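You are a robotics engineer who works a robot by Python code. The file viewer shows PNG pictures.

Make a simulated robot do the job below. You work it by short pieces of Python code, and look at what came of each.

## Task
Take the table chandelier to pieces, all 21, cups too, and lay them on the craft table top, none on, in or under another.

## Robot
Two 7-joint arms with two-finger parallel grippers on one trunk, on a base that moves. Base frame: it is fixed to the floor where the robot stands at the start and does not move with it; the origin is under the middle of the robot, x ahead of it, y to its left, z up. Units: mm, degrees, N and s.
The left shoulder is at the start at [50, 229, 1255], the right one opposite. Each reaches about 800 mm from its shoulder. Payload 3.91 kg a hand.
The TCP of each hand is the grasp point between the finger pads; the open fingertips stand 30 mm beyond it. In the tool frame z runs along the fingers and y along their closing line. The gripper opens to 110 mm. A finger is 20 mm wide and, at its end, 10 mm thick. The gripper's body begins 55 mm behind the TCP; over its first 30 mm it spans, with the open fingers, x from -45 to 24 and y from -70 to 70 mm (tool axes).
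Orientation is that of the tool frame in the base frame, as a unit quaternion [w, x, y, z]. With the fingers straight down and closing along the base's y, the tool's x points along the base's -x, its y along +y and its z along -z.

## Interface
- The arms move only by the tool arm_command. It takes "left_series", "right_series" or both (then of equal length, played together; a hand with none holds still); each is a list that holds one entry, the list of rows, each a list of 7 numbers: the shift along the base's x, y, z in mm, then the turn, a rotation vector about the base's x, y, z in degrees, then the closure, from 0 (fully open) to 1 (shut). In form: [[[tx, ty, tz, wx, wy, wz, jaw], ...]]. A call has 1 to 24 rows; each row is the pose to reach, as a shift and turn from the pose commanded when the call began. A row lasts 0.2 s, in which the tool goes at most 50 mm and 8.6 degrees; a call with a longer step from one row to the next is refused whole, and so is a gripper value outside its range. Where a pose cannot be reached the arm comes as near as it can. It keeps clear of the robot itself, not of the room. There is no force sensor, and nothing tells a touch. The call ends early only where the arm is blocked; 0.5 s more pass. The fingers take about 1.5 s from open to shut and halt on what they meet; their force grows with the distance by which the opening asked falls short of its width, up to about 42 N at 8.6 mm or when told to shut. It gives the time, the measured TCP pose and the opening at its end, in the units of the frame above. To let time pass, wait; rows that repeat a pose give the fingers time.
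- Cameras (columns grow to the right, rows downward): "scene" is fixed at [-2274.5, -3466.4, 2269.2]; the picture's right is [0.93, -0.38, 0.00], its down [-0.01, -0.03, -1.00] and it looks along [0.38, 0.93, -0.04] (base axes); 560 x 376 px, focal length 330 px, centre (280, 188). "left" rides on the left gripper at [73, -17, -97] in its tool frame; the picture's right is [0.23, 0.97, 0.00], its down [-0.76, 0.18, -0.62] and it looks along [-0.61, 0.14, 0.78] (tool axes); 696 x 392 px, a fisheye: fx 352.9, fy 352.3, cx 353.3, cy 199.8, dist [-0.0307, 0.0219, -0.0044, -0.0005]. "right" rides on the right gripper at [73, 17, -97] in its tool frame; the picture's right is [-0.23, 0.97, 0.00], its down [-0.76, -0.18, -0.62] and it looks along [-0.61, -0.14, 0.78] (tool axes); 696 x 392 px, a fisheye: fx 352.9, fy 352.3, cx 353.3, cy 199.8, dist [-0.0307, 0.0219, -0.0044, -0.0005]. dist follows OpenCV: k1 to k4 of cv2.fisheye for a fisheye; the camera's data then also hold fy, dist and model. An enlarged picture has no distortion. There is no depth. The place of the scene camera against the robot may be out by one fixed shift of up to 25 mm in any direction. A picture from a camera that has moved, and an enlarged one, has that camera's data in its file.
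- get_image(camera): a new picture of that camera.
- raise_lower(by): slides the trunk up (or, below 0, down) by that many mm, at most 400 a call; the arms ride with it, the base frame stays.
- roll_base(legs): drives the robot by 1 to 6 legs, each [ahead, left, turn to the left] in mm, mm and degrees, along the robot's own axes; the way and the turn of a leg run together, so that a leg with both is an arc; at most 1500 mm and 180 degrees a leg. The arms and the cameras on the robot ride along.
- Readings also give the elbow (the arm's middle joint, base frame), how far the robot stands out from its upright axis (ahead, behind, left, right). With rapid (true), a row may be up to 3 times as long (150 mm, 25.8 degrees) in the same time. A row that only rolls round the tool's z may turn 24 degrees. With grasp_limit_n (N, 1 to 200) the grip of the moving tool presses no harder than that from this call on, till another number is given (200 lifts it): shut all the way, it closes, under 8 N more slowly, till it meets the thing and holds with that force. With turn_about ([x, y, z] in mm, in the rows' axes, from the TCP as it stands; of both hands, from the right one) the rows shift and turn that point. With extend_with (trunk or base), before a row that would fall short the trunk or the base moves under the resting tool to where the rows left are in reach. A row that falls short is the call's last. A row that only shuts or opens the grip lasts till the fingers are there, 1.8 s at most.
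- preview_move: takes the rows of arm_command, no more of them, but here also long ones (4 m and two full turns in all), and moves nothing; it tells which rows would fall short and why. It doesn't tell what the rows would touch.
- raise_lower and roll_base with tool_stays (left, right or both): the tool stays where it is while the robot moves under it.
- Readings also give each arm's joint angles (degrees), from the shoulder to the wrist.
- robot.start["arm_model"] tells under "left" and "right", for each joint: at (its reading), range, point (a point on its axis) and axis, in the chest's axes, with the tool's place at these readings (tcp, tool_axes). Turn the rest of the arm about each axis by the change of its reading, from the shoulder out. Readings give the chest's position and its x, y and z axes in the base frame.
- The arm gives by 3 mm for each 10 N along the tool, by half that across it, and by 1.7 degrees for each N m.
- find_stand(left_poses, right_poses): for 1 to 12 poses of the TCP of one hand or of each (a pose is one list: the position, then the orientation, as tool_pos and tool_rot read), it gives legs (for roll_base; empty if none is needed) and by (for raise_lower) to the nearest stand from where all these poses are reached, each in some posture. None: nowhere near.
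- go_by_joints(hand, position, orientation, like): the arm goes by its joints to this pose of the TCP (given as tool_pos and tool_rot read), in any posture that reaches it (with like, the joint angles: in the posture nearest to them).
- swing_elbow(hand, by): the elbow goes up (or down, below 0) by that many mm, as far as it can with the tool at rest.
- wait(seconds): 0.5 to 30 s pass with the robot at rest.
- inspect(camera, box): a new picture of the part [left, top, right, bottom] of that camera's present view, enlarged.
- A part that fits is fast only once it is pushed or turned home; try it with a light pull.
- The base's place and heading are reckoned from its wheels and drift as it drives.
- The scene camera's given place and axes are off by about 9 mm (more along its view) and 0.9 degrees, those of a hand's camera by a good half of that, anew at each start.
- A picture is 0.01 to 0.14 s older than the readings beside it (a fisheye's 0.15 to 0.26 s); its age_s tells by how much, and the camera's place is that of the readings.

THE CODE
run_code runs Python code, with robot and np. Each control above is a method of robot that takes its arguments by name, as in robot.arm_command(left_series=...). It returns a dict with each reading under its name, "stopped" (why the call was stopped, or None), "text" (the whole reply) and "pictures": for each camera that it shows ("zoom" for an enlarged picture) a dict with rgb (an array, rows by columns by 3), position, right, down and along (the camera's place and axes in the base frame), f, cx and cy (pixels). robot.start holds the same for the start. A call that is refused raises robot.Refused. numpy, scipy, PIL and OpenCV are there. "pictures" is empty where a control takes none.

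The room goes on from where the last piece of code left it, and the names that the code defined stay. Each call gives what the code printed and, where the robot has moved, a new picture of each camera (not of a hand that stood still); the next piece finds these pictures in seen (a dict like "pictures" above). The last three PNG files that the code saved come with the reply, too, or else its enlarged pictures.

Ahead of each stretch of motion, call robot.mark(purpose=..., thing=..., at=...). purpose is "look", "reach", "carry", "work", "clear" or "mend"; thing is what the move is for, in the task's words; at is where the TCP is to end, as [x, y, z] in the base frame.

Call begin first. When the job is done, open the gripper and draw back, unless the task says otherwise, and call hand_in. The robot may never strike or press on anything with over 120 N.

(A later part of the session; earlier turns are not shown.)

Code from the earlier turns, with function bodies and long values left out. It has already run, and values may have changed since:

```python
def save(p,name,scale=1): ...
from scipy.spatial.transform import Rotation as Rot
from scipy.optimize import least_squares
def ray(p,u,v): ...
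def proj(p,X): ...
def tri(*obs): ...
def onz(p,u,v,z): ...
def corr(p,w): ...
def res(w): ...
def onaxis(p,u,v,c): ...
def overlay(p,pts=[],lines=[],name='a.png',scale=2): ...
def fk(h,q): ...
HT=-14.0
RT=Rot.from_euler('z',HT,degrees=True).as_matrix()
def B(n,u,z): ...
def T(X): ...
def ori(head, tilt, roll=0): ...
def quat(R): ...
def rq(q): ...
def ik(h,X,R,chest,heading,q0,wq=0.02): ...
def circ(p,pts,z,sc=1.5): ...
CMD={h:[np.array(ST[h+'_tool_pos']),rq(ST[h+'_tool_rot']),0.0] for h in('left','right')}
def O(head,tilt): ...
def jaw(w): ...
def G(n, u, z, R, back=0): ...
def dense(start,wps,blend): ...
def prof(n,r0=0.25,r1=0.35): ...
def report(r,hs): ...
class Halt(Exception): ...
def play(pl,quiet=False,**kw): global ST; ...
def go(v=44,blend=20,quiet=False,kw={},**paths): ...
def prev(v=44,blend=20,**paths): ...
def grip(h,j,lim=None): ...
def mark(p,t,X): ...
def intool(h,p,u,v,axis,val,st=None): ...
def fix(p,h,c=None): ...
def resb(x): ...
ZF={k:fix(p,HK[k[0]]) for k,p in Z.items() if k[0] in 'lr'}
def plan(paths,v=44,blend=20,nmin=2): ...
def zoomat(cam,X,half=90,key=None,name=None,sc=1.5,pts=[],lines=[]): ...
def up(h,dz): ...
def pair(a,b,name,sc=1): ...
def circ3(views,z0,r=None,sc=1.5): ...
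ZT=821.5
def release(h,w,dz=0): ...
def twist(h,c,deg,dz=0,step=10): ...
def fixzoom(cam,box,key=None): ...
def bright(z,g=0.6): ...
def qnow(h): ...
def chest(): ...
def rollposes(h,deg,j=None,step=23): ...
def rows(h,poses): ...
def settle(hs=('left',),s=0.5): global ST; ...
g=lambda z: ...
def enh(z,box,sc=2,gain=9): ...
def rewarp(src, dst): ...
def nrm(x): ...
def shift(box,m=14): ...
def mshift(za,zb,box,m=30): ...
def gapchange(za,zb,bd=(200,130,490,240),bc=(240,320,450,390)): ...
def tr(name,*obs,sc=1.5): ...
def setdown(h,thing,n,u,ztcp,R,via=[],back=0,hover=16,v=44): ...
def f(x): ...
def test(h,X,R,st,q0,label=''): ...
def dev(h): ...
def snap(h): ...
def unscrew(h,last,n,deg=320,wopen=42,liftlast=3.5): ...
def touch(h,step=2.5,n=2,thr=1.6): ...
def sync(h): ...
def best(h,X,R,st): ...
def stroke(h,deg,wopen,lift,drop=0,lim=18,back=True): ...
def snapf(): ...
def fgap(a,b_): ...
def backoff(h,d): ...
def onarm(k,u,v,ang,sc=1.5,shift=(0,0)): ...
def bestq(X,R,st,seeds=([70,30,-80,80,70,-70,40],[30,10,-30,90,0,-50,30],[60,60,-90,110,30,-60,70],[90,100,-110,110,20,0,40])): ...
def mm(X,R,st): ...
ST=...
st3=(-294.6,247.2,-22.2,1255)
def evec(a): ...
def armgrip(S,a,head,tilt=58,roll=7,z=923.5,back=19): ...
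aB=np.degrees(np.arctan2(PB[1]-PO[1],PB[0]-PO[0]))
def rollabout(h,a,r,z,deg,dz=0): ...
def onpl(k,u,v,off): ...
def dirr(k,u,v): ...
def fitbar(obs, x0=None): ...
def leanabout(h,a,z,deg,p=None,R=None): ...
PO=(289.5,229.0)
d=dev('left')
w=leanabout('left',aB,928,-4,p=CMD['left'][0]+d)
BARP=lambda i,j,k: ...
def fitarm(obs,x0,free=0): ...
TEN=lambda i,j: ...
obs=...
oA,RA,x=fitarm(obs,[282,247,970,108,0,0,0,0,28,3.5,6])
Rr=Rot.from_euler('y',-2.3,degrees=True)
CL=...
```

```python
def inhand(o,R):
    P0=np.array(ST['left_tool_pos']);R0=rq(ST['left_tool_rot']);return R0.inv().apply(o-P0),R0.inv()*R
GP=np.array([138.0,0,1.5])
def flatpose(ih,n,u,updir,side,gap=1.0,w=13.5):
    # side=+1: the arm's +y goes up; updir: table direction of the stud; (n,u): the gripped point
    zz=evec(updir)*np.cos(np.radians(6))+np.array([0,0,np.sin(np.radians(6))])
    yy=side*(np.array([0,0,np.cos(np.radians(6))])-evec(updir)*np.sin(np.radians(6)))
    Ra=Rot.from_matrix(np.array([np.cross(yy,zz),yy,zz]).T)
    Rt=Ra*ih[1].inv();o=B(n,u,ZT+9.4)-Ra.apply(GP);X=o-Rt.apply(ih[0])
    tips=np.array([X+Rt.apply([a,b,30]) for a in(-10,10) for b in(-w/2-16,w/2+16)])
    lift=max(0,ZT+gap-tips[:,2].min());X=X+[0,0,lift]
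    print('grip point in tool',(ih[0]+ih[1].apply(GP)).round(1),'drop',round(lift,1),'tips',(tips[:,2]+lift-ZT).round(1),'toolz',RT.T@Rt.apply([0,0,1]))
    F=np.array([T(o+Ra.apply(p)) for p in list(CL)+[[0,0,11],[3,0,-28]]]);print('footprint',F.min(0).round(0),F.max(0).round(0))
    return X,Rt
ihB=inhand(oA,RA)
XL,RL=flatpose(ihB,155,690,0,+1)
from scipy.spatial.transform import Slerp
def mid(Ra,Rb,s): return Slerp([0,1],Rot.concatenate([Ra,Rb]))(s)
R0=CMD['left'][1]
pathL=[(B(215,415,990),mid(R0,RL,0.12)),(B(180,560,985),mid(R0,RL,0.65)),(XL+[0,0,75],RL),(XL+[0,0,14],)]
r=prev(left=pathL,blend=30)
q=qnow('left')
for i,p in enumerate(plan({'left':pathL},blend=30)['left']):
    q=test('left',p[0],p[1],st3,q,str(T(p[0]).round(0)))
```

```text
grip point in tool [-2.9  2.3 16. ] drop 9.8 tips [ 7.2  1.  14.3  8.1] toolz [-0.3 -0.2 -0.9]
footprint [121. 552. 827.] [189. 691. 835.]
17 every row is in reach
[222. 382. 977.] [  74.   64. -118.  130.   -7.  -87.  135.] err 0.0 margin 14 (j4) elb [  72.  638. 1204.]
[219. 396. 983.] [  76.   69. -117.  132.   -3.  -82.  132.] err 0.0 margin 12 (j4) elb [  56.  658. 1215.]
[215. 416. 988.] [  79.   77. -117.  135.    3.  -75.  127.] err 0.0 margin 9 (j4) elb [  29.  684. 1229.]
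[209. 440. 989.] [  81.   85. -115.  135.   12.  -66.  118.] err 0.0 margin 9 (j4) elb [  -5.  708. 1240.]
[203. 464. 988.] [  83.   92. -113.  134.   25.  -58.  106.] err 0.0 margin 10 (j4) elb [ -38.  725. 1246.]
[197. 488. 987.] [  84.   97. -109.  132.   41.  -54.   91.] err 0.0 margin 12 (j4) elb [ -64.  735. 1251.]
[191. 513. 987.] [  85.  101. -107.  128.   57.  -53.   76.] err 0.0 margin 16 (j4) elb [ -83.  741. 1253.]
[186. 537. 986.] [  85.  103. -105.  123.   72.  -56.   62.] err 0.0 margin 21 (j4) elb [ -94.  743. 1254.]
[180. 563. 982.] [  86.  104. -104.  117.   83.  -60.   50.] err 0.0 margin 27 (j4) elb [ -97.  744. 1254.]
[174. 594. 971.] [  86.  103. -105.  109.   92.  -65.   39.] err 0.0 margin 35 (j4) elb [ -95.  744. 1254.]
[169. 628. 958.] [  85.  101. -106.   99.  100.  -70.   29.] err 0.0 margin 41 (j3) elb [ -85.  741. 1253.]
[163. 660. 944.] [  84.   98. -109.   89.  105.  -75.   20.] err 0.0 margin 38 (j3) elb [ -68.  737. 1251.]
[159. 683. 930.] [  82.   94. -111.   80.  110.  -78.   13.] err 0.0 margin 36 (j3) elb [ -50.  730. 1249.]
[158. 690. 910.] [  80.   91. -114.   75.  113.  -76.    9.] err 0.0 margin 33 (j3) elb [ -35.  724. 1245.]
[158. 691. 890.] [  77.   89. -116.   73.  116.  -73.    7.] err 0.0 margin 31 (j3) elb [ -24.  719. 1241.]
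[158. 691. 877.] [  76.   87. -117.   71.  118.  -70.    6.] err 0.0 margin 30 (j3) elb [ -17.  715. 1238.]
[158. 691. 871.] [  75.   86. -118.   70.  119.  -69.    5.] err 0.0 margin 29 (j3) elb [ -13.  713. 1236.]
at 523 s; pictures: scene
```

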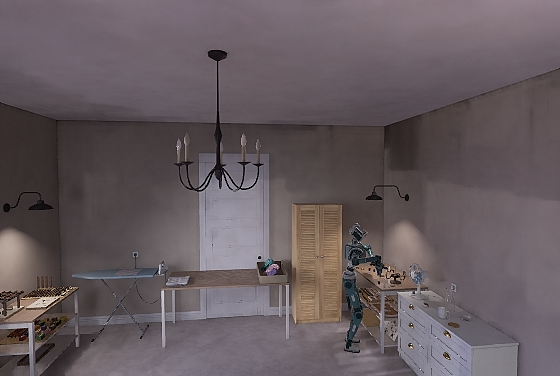

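```python
from scipy.optimize import minimize
def flatpose(ih,n,u,updir,side,gap=1.0,w=24,verbose=True):
    zz=evec(updir);yy=side*np.array([0,0,1.]);Rf=Rot.from_matrix(np.array([np.cross(yy,zz),yy,zz]).T)
    s=-side
    sup=[[0,s*6.55,0],[0,s*6.55,11],[3,s*5.8,-27.7],[14,s*5.8,-27.7],[31.7,s*6.55,0],[138.7,s*12,22],[138.7,s*12,27]]+[[p[0],s*5.5,p[2]] for p in CL[:11]]
    sup=np.array(sup);COM=np.array([75,0,-7.])
    def pose(x):
        Ra=Rf*Rot.from_rotvec(np.radians([x[0],0,x[1]]));o=B(n,u,ZT+x[2])-Ra.apply(GP);Rt=Ra*ih[1].inv();X=o-Rt.apply(ih[0])
        tips=np.array([X+Rt.apply([a,b,30]) for a in(-9,9) for b in(-w/2-8,w/2+8)])
        return Ra,o,Rt,X,tips[:,2]-ZT,(o+Ra.apply(sup))[:,2]-ZT
    r=minimize(lambda x:(pose(x)[1]+pose(x)[0].apply(COM))[2]+0.002*(x[0]**2+x[1]**2),[0,0,25],constraints=[dict(type='ineq',fun=lambda x:np.r_[pose(x)[4]-gap,pose(x)[5]-0.3])],method='SLSQP')
    Ra,o,Rt,X,tp,sp=pose(r.x)
    F=np.array([T(o+Ra.apply(p)) for p in sup])
    if verbose:print('x',r.x.round(1),'COM h %.1f'%((o+Ra.apply(COM))[2]-ZT),'tips',tp.round(1),'sup',sp[:7].round(1),sp[7:].min().round(1),'toolz',RT.T@Rt.apply([0,0,1]),'foot',F.min(0).round(0),F.max(0).round(0))
    return X,Rt
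XL,RL=flatpose(ihB,155,690,0,+1)
pathL=[(B(215,415,990),mid(R0,RL,0.12)),(B(180,560,985),mid(R0,RL,0.65)),(XL+[0,0,75],RL),(XL+[0,0,14],)]
r=prev(left=pathL,blend=30)
if 'every row' in r['text']:
    mark('carry','arm',XL)
    go(left=pathL,blend=30,v=38,quiet=True);settle()
    oo=np.array(ST['left_tool_pos'])+rq(ST['left_tool_rot']).apply(ihB[0]);RR=rq(ST['left_tool_rot'])*ihB[1]
    zoomat('left',oo+RR.apply([85,0,0]),175,'b16','a.png',lines=[oo+RR.apply(CL)])
```

```text
x [-2.   4.2 17.1] COM h 12.1 tips [ 2.9  1.  10.3  8.3] sup [0.3 0.7 0.3 1.1 2.6 5.9 6. ] 3.9 toolz [-0.4 -0.1 -0.9] foot [121. 553. 822.] [181. 692. 834.]
17 every row is in reach
left T [159.  690.7 869. ] dev [-0.2  1.3  0.5] [ 0.1 -0.2  0.1] w 12.8 q [  70.   83. -112.   68.  115.  -73.   10.] elb [  -1.  703. 1230.] t 528.4
at 528 s; pictures: scene, left, a.png
```

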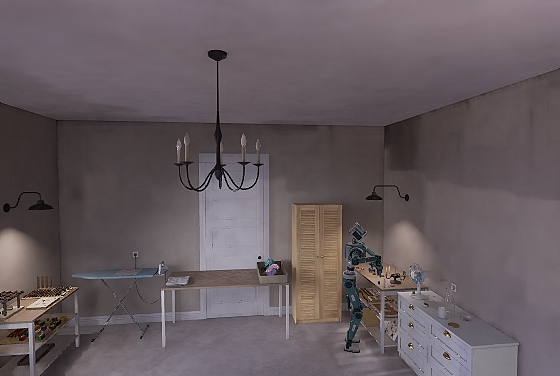

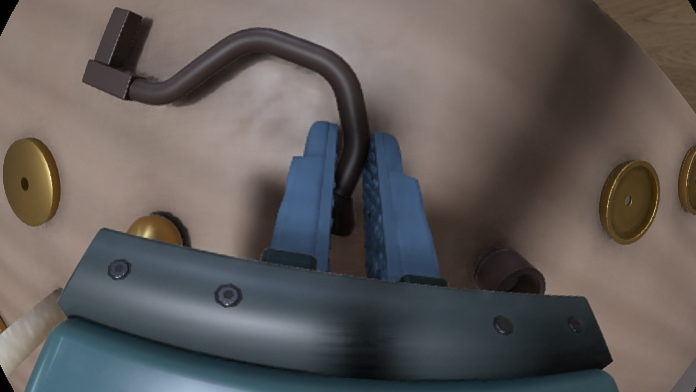

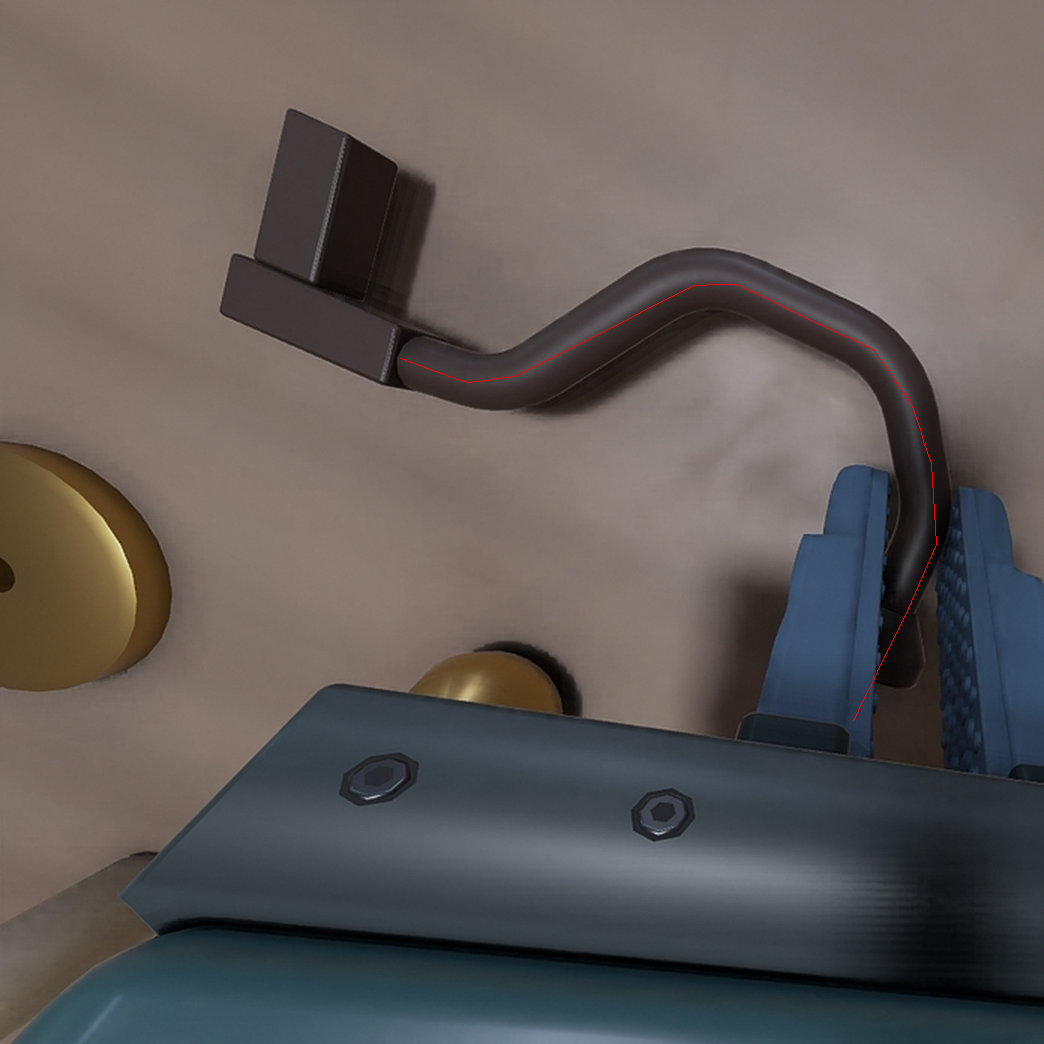

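```python
go(left=[(XL,)],v=8)
mark('clear','arm',XL)
release('left',34);settle()
zoomat('left',oo+RR.apply([85,0,0])-[0,0,14],175,'b17','a.png')
```

```text
left T [159.4 690.6 854.4] dev [ 0.3  1.2 -0.1] [-0.7 -0.1  0.3] w 12.8 q [  67.   81. -113.   65.  118.  -71.    8.] elb [   5.  696. 1224.] t 529.0
left T [159.8 689.6 854.4] dev [ 0.7  0.2 -0.1] [ 0.  -0.1  0. ] w 34.0 q [  67.   81. -113.   66.  117.  -71.    8.] elb [   7.  697. 1223.] t 530.3
at 530 s; pictures: scene, left, a.png
```

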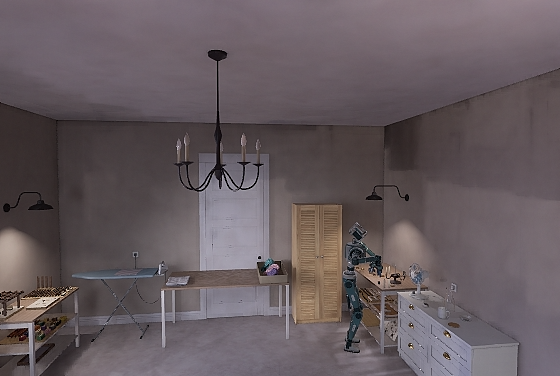

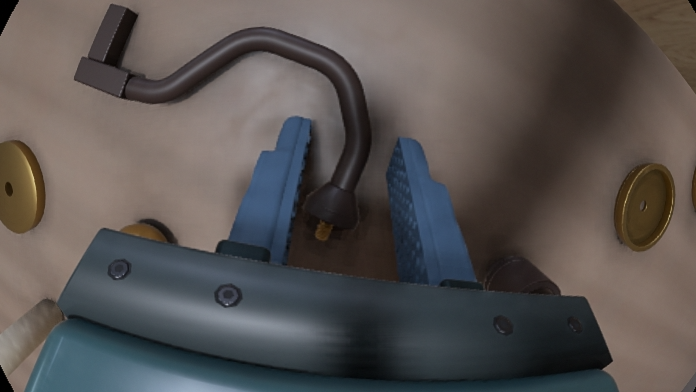

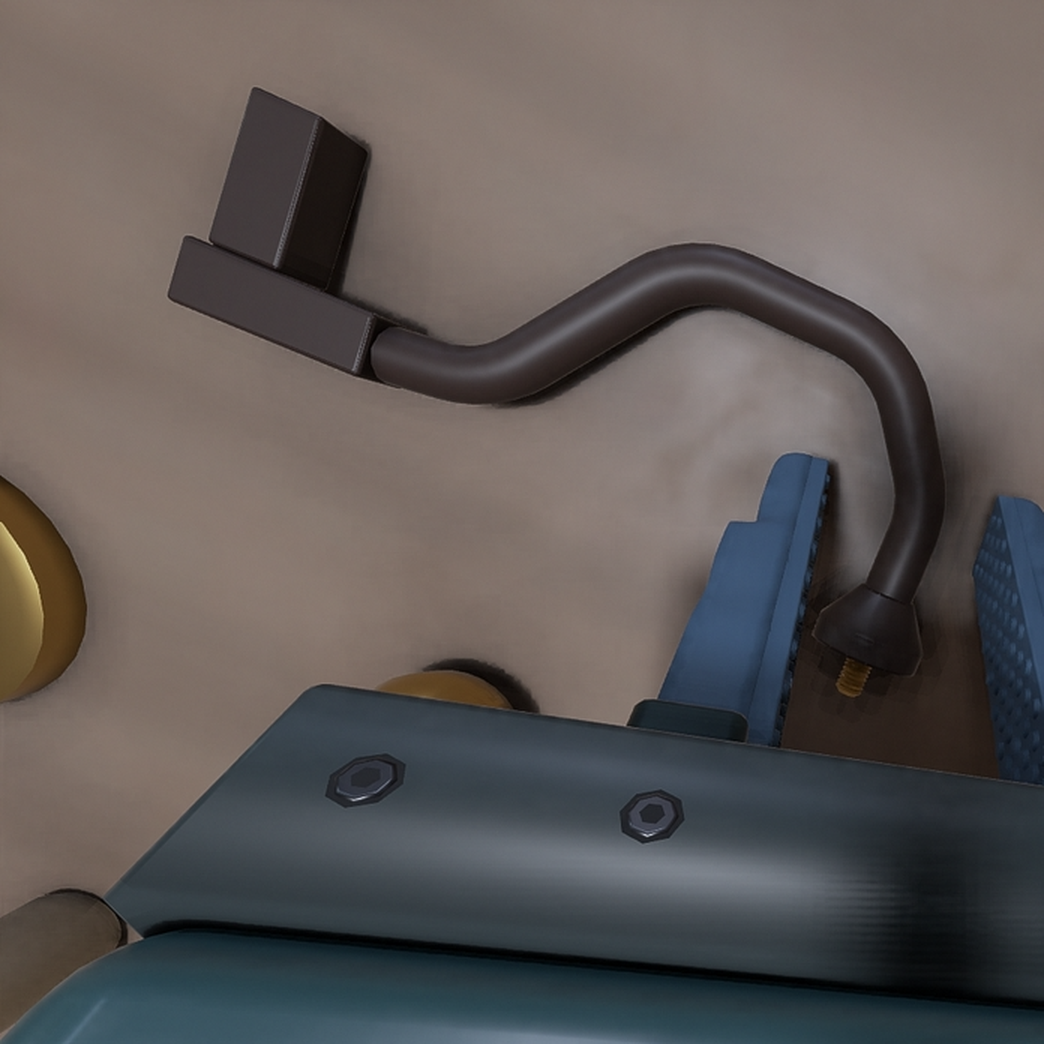

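```python
print('A stud',T(onz(ZF['r14'],871/1.5,351/1.5,958.5)),'C',T(onz(ZF['r14'],665/1.5,912/1.5,958.5)))
def armgrip(S,a,head,tilt=58,roll=15,z=920.5,back=19):
    e=evec(a);R=Rot.from_rotvec(np.cross([0,0,1.],e)*np.radians(roll))*O(head,tilt)
    P=B(S[0],S[1],z)-2.6*e
    return P-R.apply([0,0,back]),R
PA=(140.5,180.0);aA=198.5
XA,RAg=armgrip(PA,aA,-71.5)
R0=CMD['left'][1]
pathA=[(backoff('left',45),R0,jaw(36)),(B(160,560,975),mid(R0,RAg,0.3)),(B(125,330,985),mid(R0,RAg,0.88)),(XA-RAg.apply([0,0,52]),RAg)]
r=prev(left=pathA,blend=30)
q=qnow('left')
for i,p in enumerate(plan({'left':pathA+[(XA,)]},blend=30)['left']):
    q=test('left',p[0],p[1],st3,q,str(T(p[0]).round(0)))
```

```text
A stud [137.3 177.4 958.5] C [436.3 276.4 958.5]
23 every row is in reach
[163. 691. 863.] [  69.   82. -112.   67.  116.  -73.    9.] err 0.0 margin 35 (j3) elb [   3.  702. 1226.]
[169. 692. 877.] [  71.   83. -111.   67.  114.  -75.   10.] err 0.0 margin 36 (j3) elb [   1.  704. 1230.]
[174. 688. 894.] [  73.   85. -109.   70.  112.  -77.   11.] err 0.0 margin 38 (j3) elb [  -7.  709. 1235.]
[174. 672. 909.] [  75.   89. -108.   77.  108.  -76.   12.] err 0.0 margin 39 (j6) elb [ -22.  717. 1242.]
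[170. 646. 925.] [  77.   93. -105.   87.  105.  -74.   14.] err 0.0 margin 41 (j6) elb [ -41.  727. 1249.]
[167. 617. 942.] [  79.   96. -103.   97.  101.  -71.   15.] err 0.0 margin 44 (j3) elb [ -59.  734. 1253.]
[163. 587. 959.] [  80.   99. -102.  105.   98.  -68.   16.] err 0.0 margin 39 (j4) elb [ -74.  738. 1256.]
[160. 558. 973.] [  81.  101. -101.  113.   95.  -65.   16.] err 0.0 margin 31 (j4) elb [ -84.  741. 1258.]
[156. 532. 976.] [  81.  102. -101.  118.   92.  -60.   16.] err 0.0 margin 26 (j4) elb [ -89.  742. 1258.]
[152. 506. 977.] [  81.  103. -103.  123.   87.  -54.   15.] err 0.0 margin 21 (j4) elb [ -91.  743. 1258.]
[148. 480. 978.] [  81.  103. -104.  127.   82.  -48.   15.] err 0.0 margin 17 (j4) elb [ -91.  743. 1258.]
[144. 454. 980.] [  80.  102. -106.  131.   75.  -42.   16.] err 0.0 margin 13 (j4) elb [ -86.  742. 1257.]
[140. 428. 981.] [  80.  100. -108.  134.   67.  -36.   19.] err 0.0 margin 10 (j4) elb [ -79.  740. 1255.]
[136. 402. 982.] [  80.   98. -111.  136.   57.  -31.   23.] err 0.0 margin 8 (j4) elb [ -68.  736. 1252.]
[132. 376. 983.] [  80.   95. -114.  137.   43.  -27.   30.] err 0.0 margin 7 (j4) elb [ -53.  731. 1248.]
[128. 350. 984.] [  79.   91. -116.  138.   27.  -24.   40.] err 0.0 margin 6 (j4) elb [ -35.  724. 1244.]
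[124. 322. 982.] [  74.   86. -114.  137.    8.  -24.   52.] err 0.0 margin 7 (j4) elb [ -10.  711. 1236.]
[120. 289. 973.] [  68.   78. -111.  136.   -5.  -27.   61.] err 0.0 margin 8 (j4) elb [  19.  690. 1218.]
[117. 259. 964.] [  64.   72. -108.  133.  -13.  -30.   65.] err 0.0 margin 11 (j4) elb [  41.  669. 1199.]
[118. 236. 955.] [  62.   66. -107.  130.  -16.  -31.   66.] err 0.0 margin 14 (j4) elb [  56.  650. 1183.]
[123. 219. 946.] [  61.   62. -106.  127.  -17.  -32.   67.] err 0.0 margin 17 (j4) elb [  66.  634. 1172.]
[129. 207. 938.] [  61.   59. -106.  124.  -17.  -32.   67.] err 0.0 margin 20 (j4) elb [  73.  622. 1165.]
[133. 199. 933.] [  60.   58. -106.  122.  -17.  -32.   68.] err 0.0 margin 22 (j4) elb [  78.  614. 1160.]
[135. 195. 930.] [  60.   57. -106.  122.  -17.  -32.   68.] err 0.0 margin 22 (j4) elb [  80.  610. 1158.]
at 530 s; pictures: scene
```

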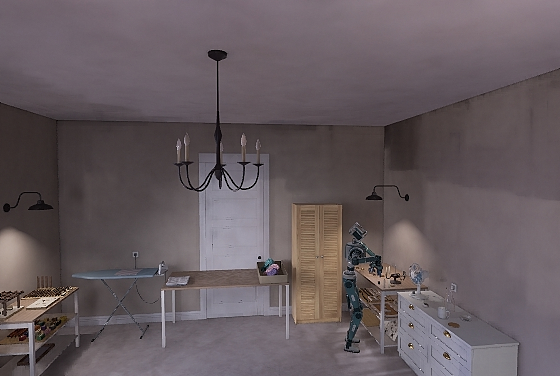

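```python
pathA=[(backoff('left',45),R0,jaw(36)),(B(160,560,955),mid(R0,RAg,0.3)),(B(125,330,965),mid(R0,RAg,0.88)),(XA-RAg.apply([0,0,52]),RAg)]
mark('reach','arm',XA)
go(left=pathA,blend=30,quiet=True);settle()
zoomat('left',B(PA[0]+70,PA[1]+25,915),165,'a1','a.png',pts=[B(*PA,958.5),B(*PO,1061)])
zoomat('left',B(*PA,928),70,'a2','b.png',pts=[B(*PA,958.5)])
zoomat('right',B(*PA,940),40,'ra','c.png',pts=[B(*PA,958.5)])
```

```text
left T [114.7 234.5 956.5] dev [ 0.1 -0.3 -0.3] [ 0.  -0.1 -0.1] w 35.8 q [  64.   66. -111.  130.  -20.  -31.   69.] elb [  59.  648. 1189.] t 535.9
at 536 s; pictures: scene, left, a.png, b.png, c.png
```

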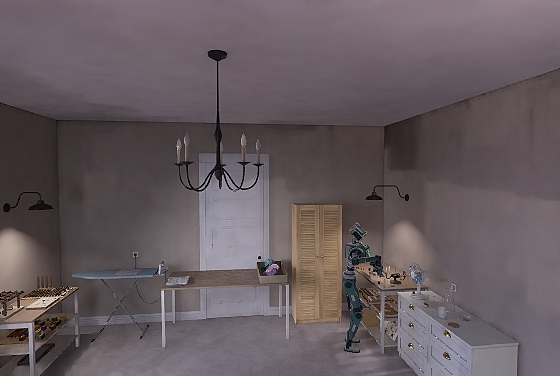

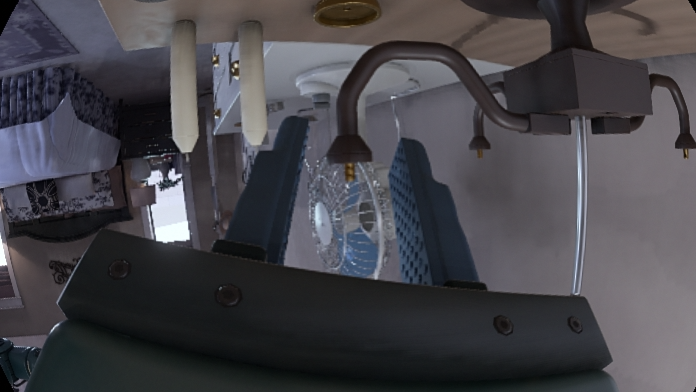

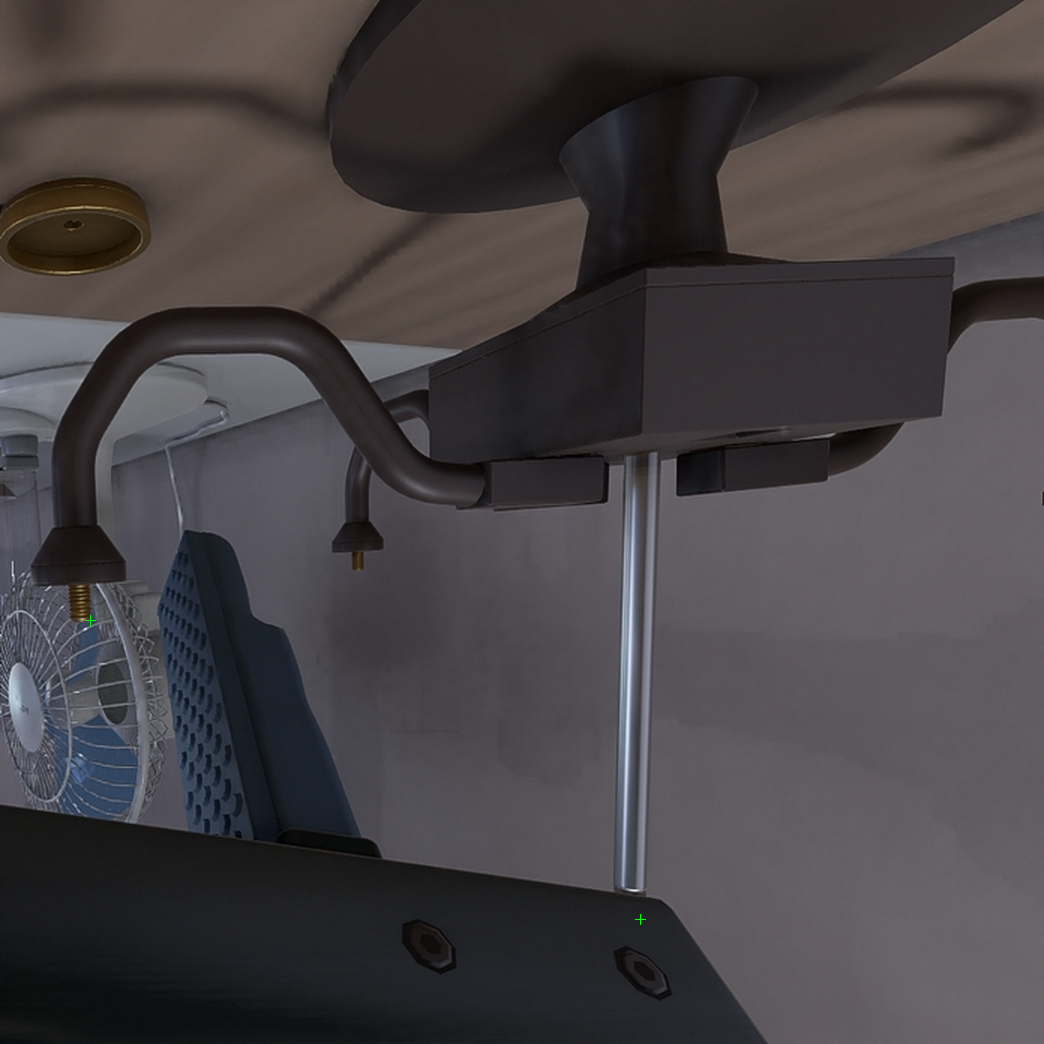

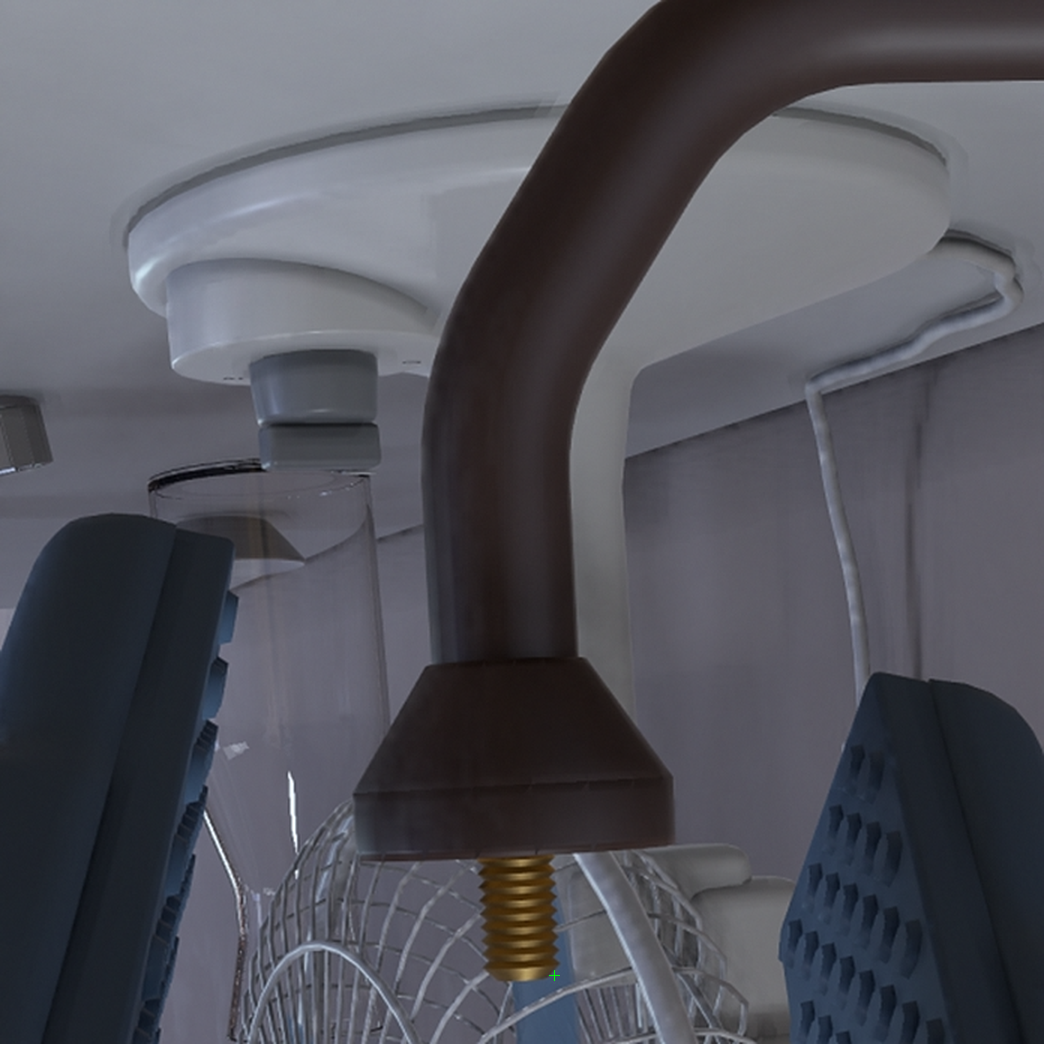

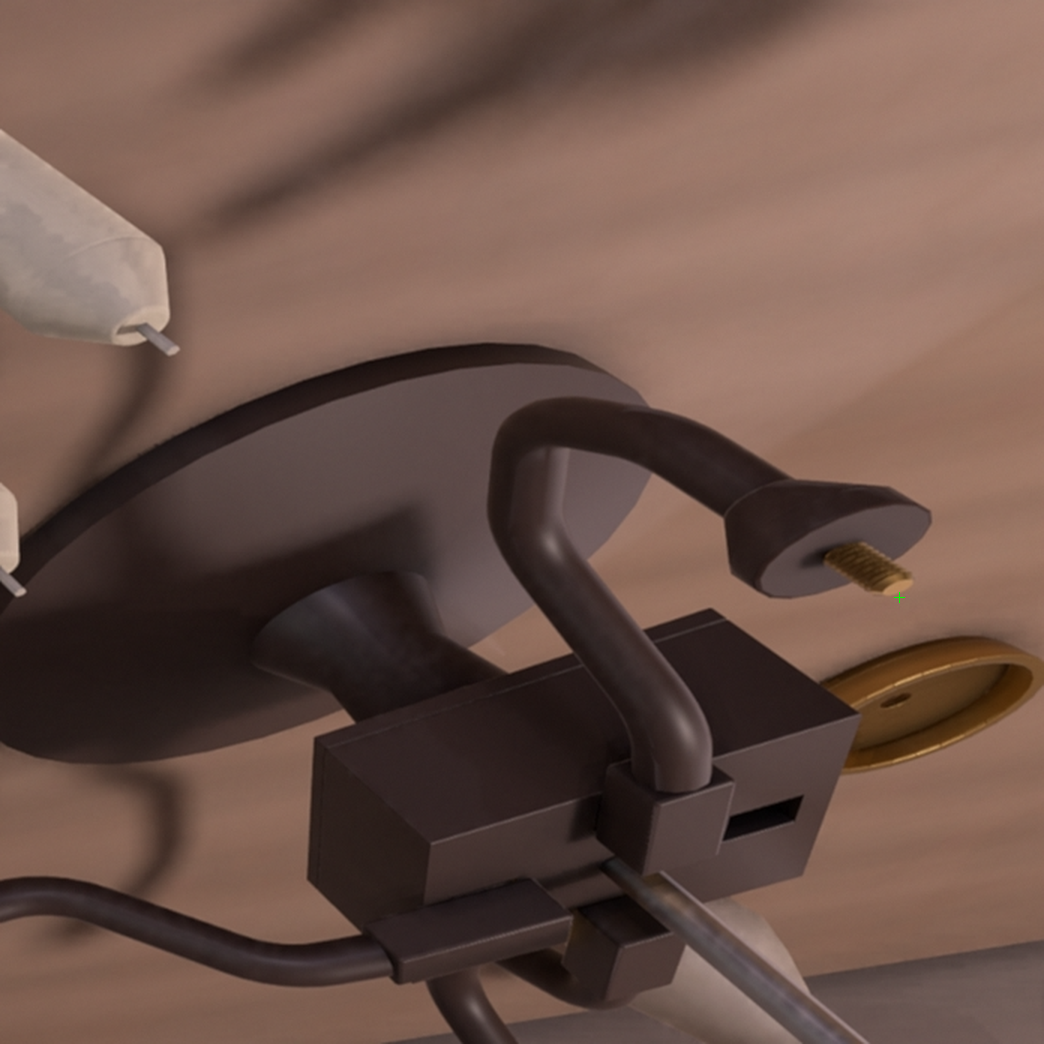

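```python
sA=tr('A stud',('a2',523,979),('ra',897,586))
o,d1=ray(ZF['a2'],355/1.5,830/1.5);o,d2=ray(ZF['a2'],674/1.5,820/1.5)
dist=11.9/np.sin(np.arccos(d1@d2)/2);print('by size',T(o+(d1+d2)/np.linalg.norm(d1+d2)*dist))
rod=tr('rod base',('a1',642,455),('ra',622,868))
tr('rod base',('a1',642,455),('b13',255,140))
print(np.degrees(np.arctan2(sA[1]-rod[1],sA[0]-rod[0]))+360)
```

```text
A stud T [138.1 179.1 958.2] [0.4, 0.4]
by size [138.8 178.6 947.1]
rod base T [287.6 226.9 927.2] [0.7, 0.7]
rod base T [318.8 210.4 924.1] [0.2, 0.2]
197.73387447787698
at 536 s; pictures: none, as the robot has not moved
```

```python
PA=(138.5,178.9);PO=(288.2,227.3);aA=197.9
XA,RAg=armgrip(PA,aA,aA-270)
mark('reach','arm',XA)
go(left=[(XA-RAg.apply([0,0,22]),RAg),(XA,)],v=25)
grip('left',1.0,30);settle()
zoomat('left',B(PA[0]+50,PA[1]+16,918),175,'a3','a.png')
zoomat('right',B(*PA,935),40,'ra2','c.png')
```

```text
left T [134.6 195.1 930.5] dev [1.1 0.8 0.3] [ 0.1 -0.2  0. ] w 35.8 q [  63.   56. -110.  121.  -20.  -32.   72.] elb [  86.  605. 1168.] t 536.8
left T [134.9 195.9 929.9] dev [ 1.4  1.6 -0.3] [ 0.   0.3 -0.1] w 13.5 q [  64.   56. -110.  121.  -20.  -31.   72.] elb [  87.  606. 1170.] t 538.3
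left T [134.9 195.5 929.9] dev [ 1.4  1.3 -0.3] [-0.   0.3  0. ] w 13.5 q [  64.   56. -110.  121.  -20.  -32.   72.] elb [  87.  606. 1170.] t 538.8
at 539 s; pictures: scene, left, a.png, c.png
```

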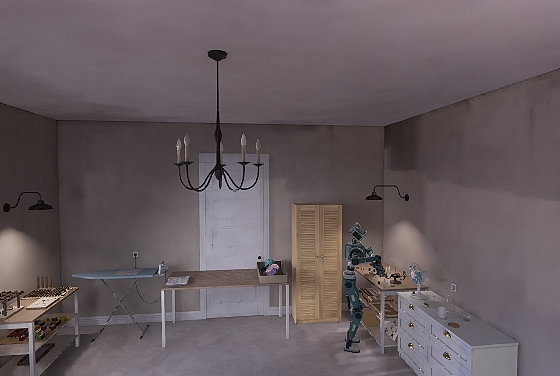

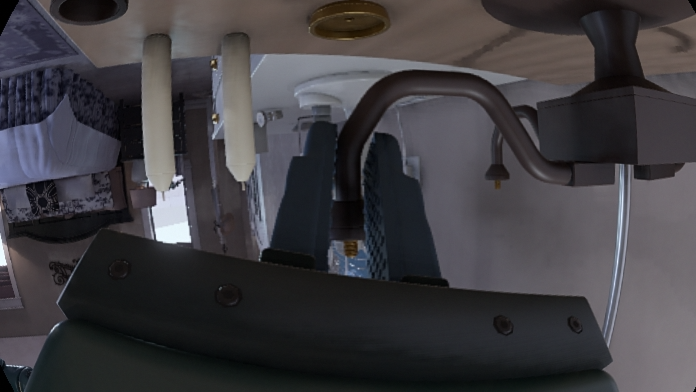

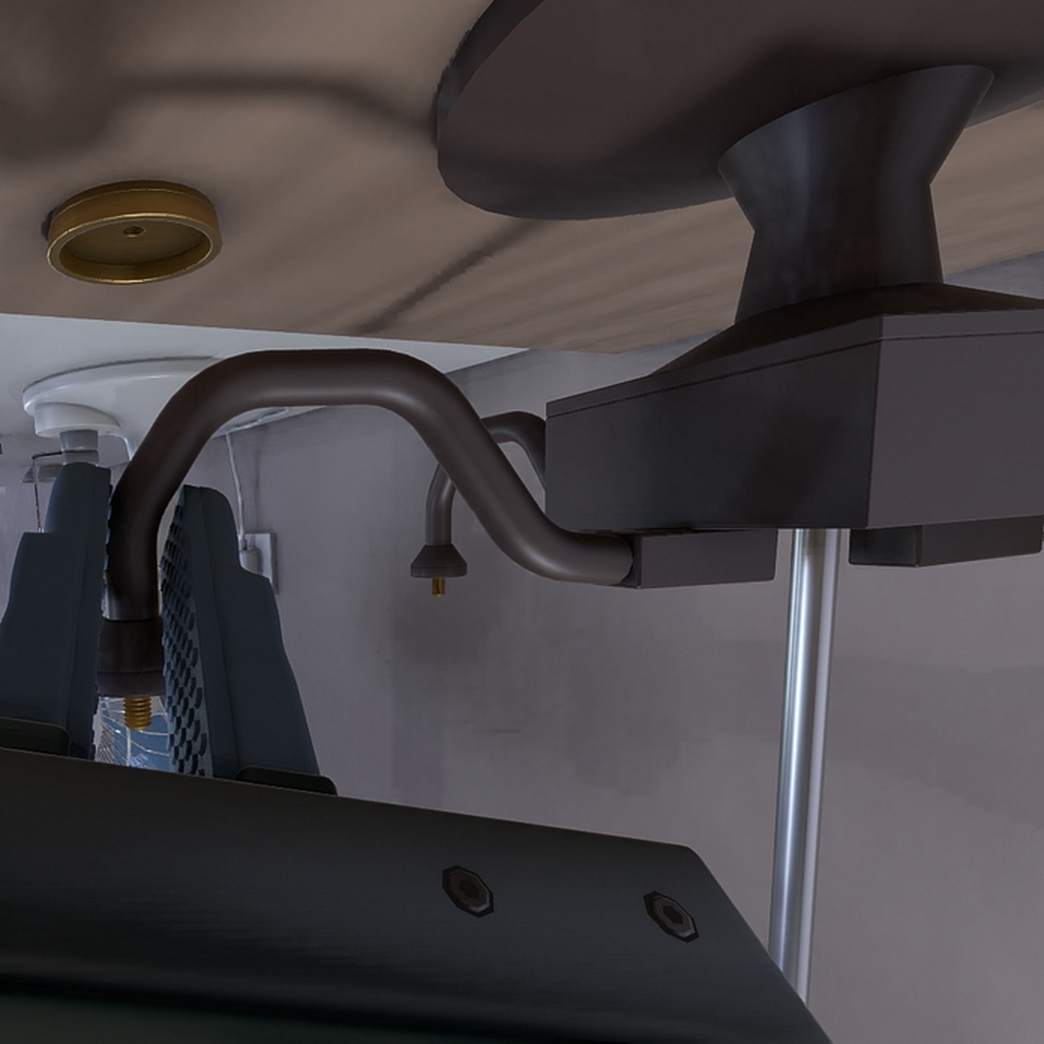

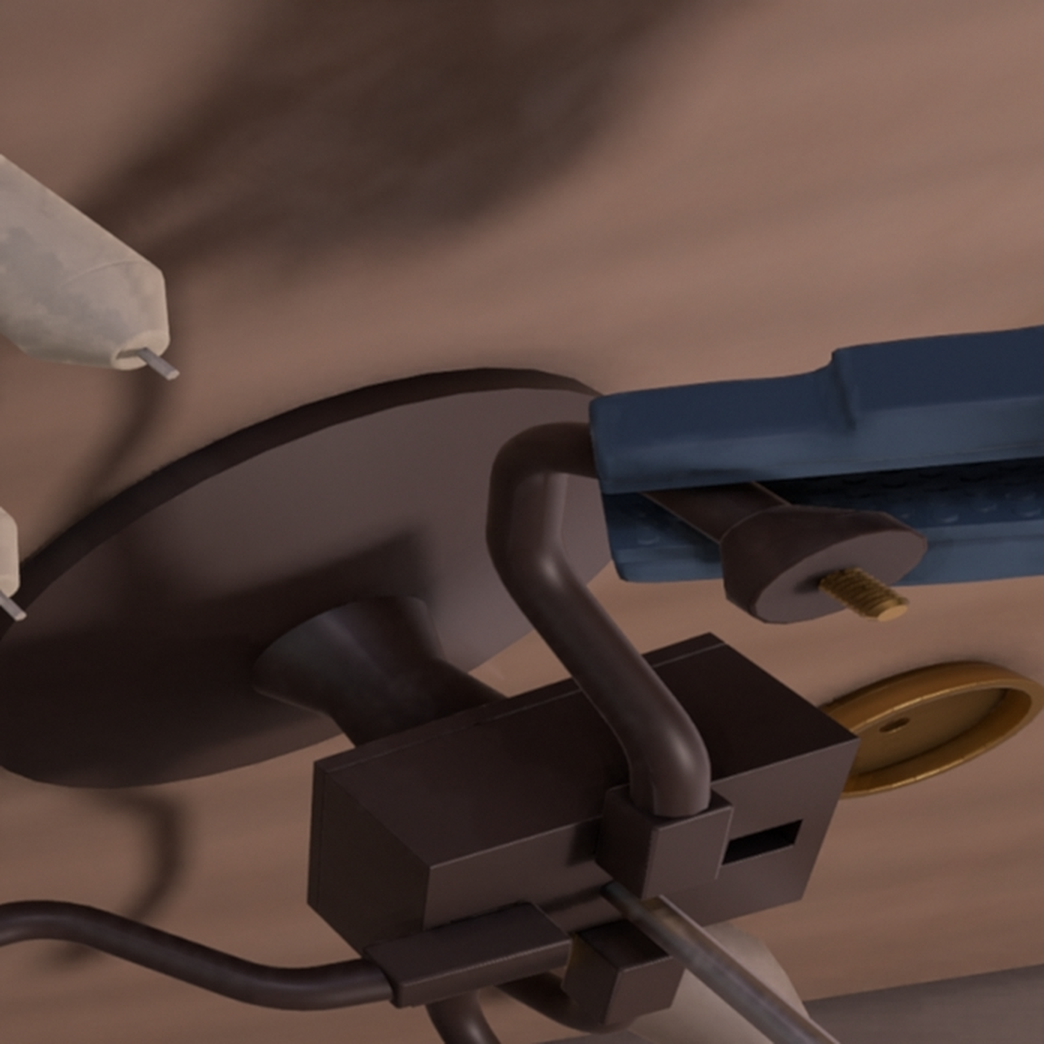

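```python
def pull(h='left'):
    d=dev(h);d[2]=0
    mark('work','arm',up(h,44))
    go(**{h:[(up(h,17)+0.6*d,)]},v=8)
    if dev(h)[2]<-2.2: print('binding');return False
    go(**{h:[(up(h,13),)]},v=8)
    if dev(h)[2]<-2.2: print('binding');return False
    go(**{h:[(up(h,14),)]},v=10)
    return dev(h)[2]>-2.2
print(pull());settle()
zoomat('left',B(PA[0]+70,PA[1]+22,960),150,'a4','a.png')
zoomat('right',B(PA[0]+70,PA[1]+22,965),40,'ra3','c.png')
```

```text
left T [135.8 195.  946.1] dev [ 1.4  0.  -1.1] [ 0.   0.1 -0.3] w 13.5 q [  66.   57. -111.  123.  -16.  -32.   70.] elb [  89.  609. 1177.] t 539.7
left T [134.7 194.9 960.2] dev [ 0.3 -0.2 -0. ] [-0.   0.1 -0.3] w 13.5 q [  69.   58. -111.  125.  -13.  -32.   68.] elb [  86.  610. 1188.] t 540.6
left T [134.1 195.  973.9] dev [-0.3  0.  -0.3] [ 0.   0.1 -0.3] w 13.5 q [  71.   59. -112.  127.  -10.  -33.   66.] elb [  86.  616. 1194.] t 541.3
True
left T [134.  195.  974.2] dev [-0.3 -0.  -0. ] [ 0.1  0.2 -0.3] w 13.5 q [  71.   59. -112.  127.  -10.  -33.   66.] elb [  86.  616. 1194.] t 541.8
at 542 s; pictures: scene, left, a.png, c.png
```

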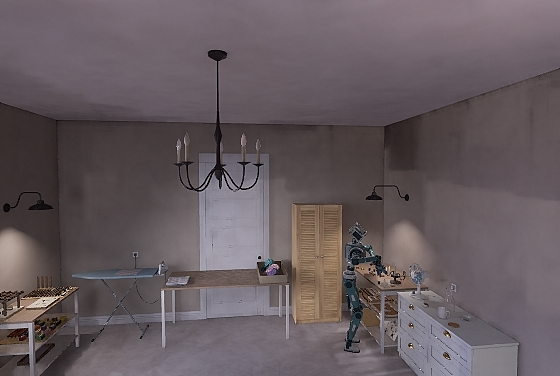

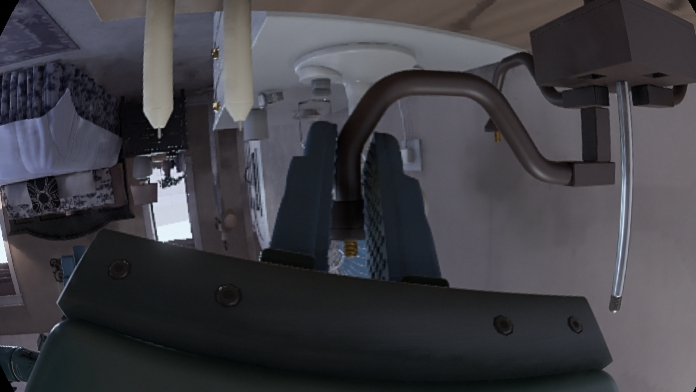

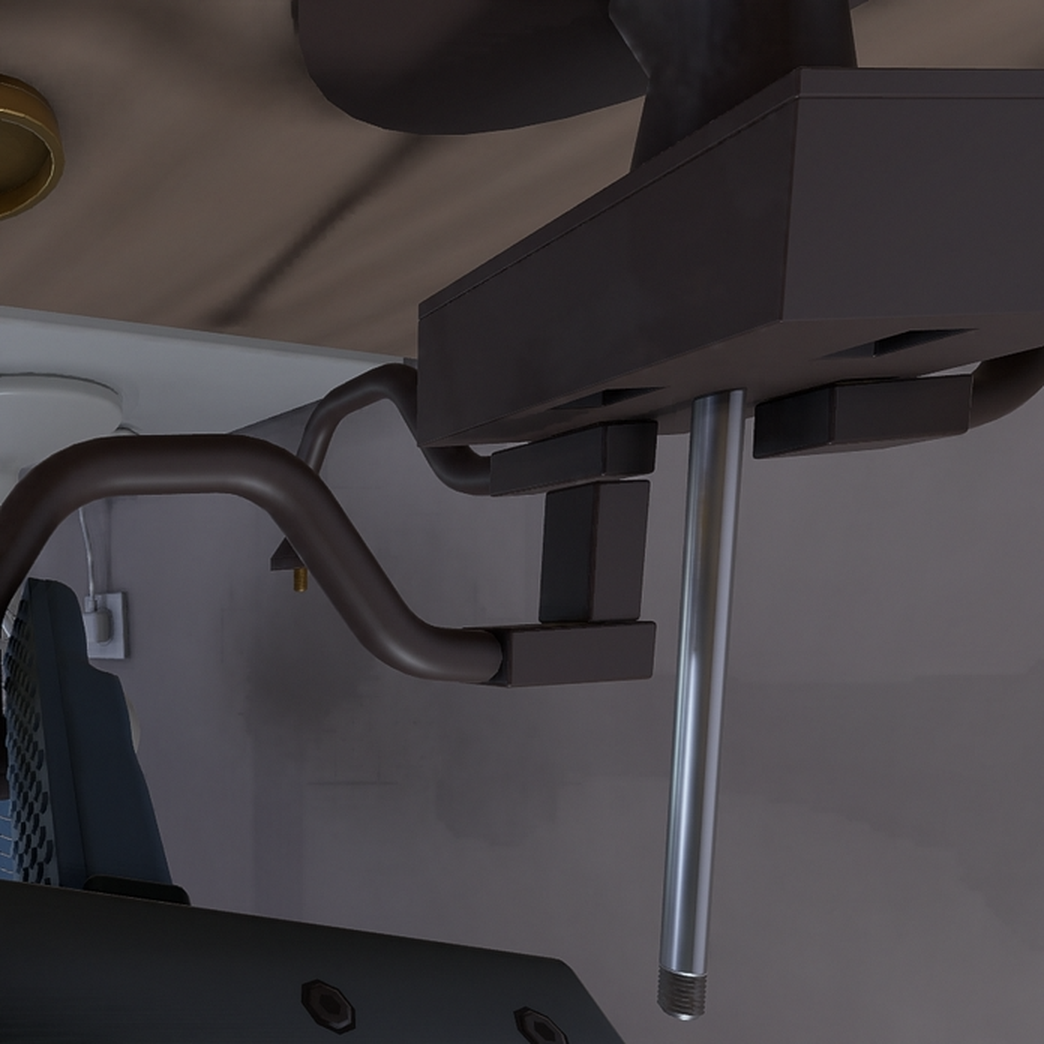

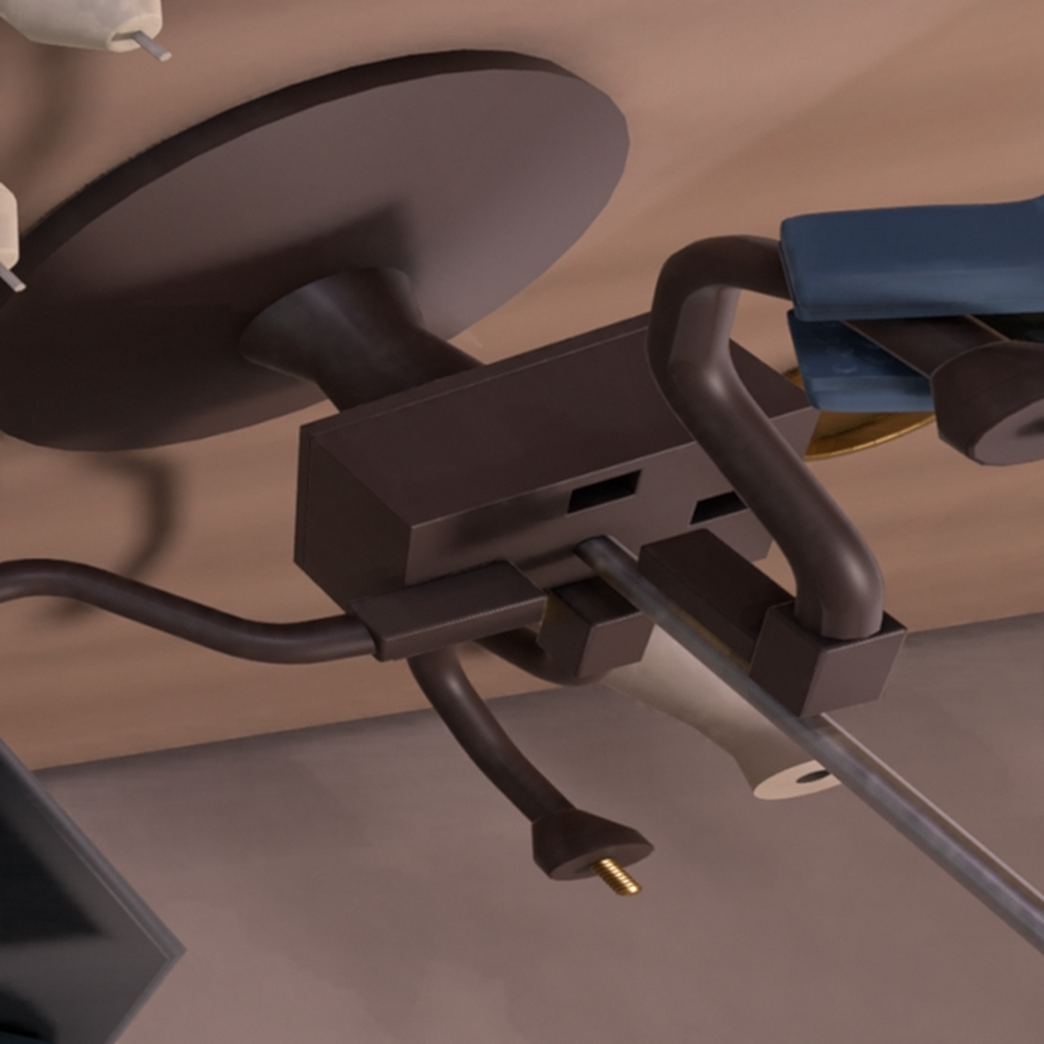

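```python
def restpose(S,a,dz):
    R=Rot.from_euler('ZYX',[HT+a,2.3,0],degrees=True)
    return B(S[0],S[1],958.3+dz)-R.apply(CL[-1]),R
oA,RA=restpose(PA,aA,974.2-929.9)
overlay(ZF['a4'],lines=[oA+RA.apply(CL),oA+RA.apply([[31.7,-6.55,0],[0,-6.55,0],[0,-6.55,11],[31.7,-6.55,11]]),oA+RA.apply([[3,-5.8,0],[3,-5.8,-27.7],[14,-5.8,-27.7],[14,-5.8,0]])],name='a.png',scale=1.5)
ihA=inhand(oA,RA);print((ihA[0]+ihA[1].apply(GP)).round(1))
XL,RL=flatpose(ihA,55,330,-72,-1)
R0=CMD['left'][1]
pathL=[(B(112,225,980),mid(R0,RL,0.15)),(B(75,295,965),mid(R0,RL,0.7)),(XL+[0,0,55],RL),(XL+[0,0,14],)]
r=prev(left=pathL,blend=25)
q=qnow('left')
for i,p in enumerate(plan({'left':pathL},blend=25)['left']):
    q=test('left',p[0],p[1],st3,q,str(T(p[0]).round(0))+str(T(p[0]+p[1].apply(ihA[0]+ihA[1].apply([3,0,-28]))).round(0)))
```

```text
[-3.6 -0.4 17.5]
x [ 1.9 -3.7 15.8] COM h 11.4 tips [ 3.4  1.  12.3  9.8] sup [0.3 0.7 0.3 1.  2.3 4.6 4.7] 3.6 toolz [-0.1  0.5 -0.9] foot [ 52. 305. 822.] [189. 399. 832.]
17 every row is in reach
[131. 199. 975.][267. 227. 944.] [  74.   59. -113.  129.   -5.  -35.   64.] err 0.0 margin 15 (j4) elb [  89.  614. 1200.]
[125. 207. 977.][260. 237. 945.] [  78.   59. -116.  131.    1.  -36.   60.] err 0.0 margin 13 (j4) elb [  91.  615. 1212.]
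[116. 219. 979.][250. 251. 945.] [  84.   60. -120.  134.   11.  -39.   54.] err 0.0 margin 10 (j4) elb [  93.  616. 1228.]
[109. 232. 979.][241. 268. 943.] [  91.   59. -124.  136.   23.  -42.   48.] err 0.0 margin 8 (j4) elb [  98.  611. 1247.]
[103. 242. 976.][233. 283. 939.] [  96.   56. -127.  136.   35.  -46.   43.] err 0.0 margin 8 (j4) elb [ 104.  601. 1263.]
[ 97. 253. 974.][226. 298. 936.] [ 100.   53. -129.  136.   45.  -49.   39.] err 0.0 margin 8 (j4) elb [ 110.  588. 1278.]
[ 91. 264. 972.][218. 313. 933.] [ 103.   50. -130.  135.   55.  -53.   35.] err 0.0 margin 9 (j4) elb [ 116.  575. 1290.]
[ 86. 275. 969.][211. 329. 931.] [ 105.   47. -130.  134.   64.  -57.   31.] err 0.0 margin 10 (j4) elb [ 122.  560. 1299.]
[ 80. 286. 967.][203. 344. 929.] [ 106.   44. -130.  132.   72.  -61.   28.] err 0.0 margin 12 (j4) elb [ 127.  544. 1306.]
[ 74. 296. 962.][196. 358. 926.] [ 105.   41. -131.  129.   78.  -65.   26.] err 0.0 margin 15 (j4) elb [ 132.  526. 1307.]
[ 69. 305. 947.][189. 371. 913.] [ 103.   36. -131.  126.   83.  -68.   24.] err 0.0 margin 16 (j3) elb [ 139.  504. 1300.]
[ 64. 313. 932.][183. 383. 900.] [ 100.   32. -132.  121.   87.  -72.   23.] err 0.0 margin 15 (j3) elb [ 144.  482. 1290.]
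[ 60. 320. 919.][178. 393. 890.] [  98.   29. -133.  118.   90.  -74.   21.] err 0.0 margin 14 (j3) elb [ 147.  464. 1278.]
[ 58. 324. 904.][175. 398. 877.] [  95.   27. -134.  114.   91.  -75.   20.] err 0.0 margin 13 (j3) elb [ 148.  451. 1266.]
[ 57. 325. 887.][174. 400. 860.] [  92.   26. -135.  112.   90.  -75.   20.] err 0.0 margin 12 (j3) elb [ 149.  444. 1253.]
[ 57. 325. 874.][174. 400. 847.] [  91.   25. -135.  110.   89.  -74.   20.] err 0.0 margin 12 (j3) elb [ 149.  441. 1244.]
[ 57. 325. 868.][174. 400. 842.] [  90.   25. -136.  109.   89.  -73.   20.] err 0.0 margin 11 (j3) elb [ 149.  439. 1240.]
at 542 s; pictures: scene, a.png
```

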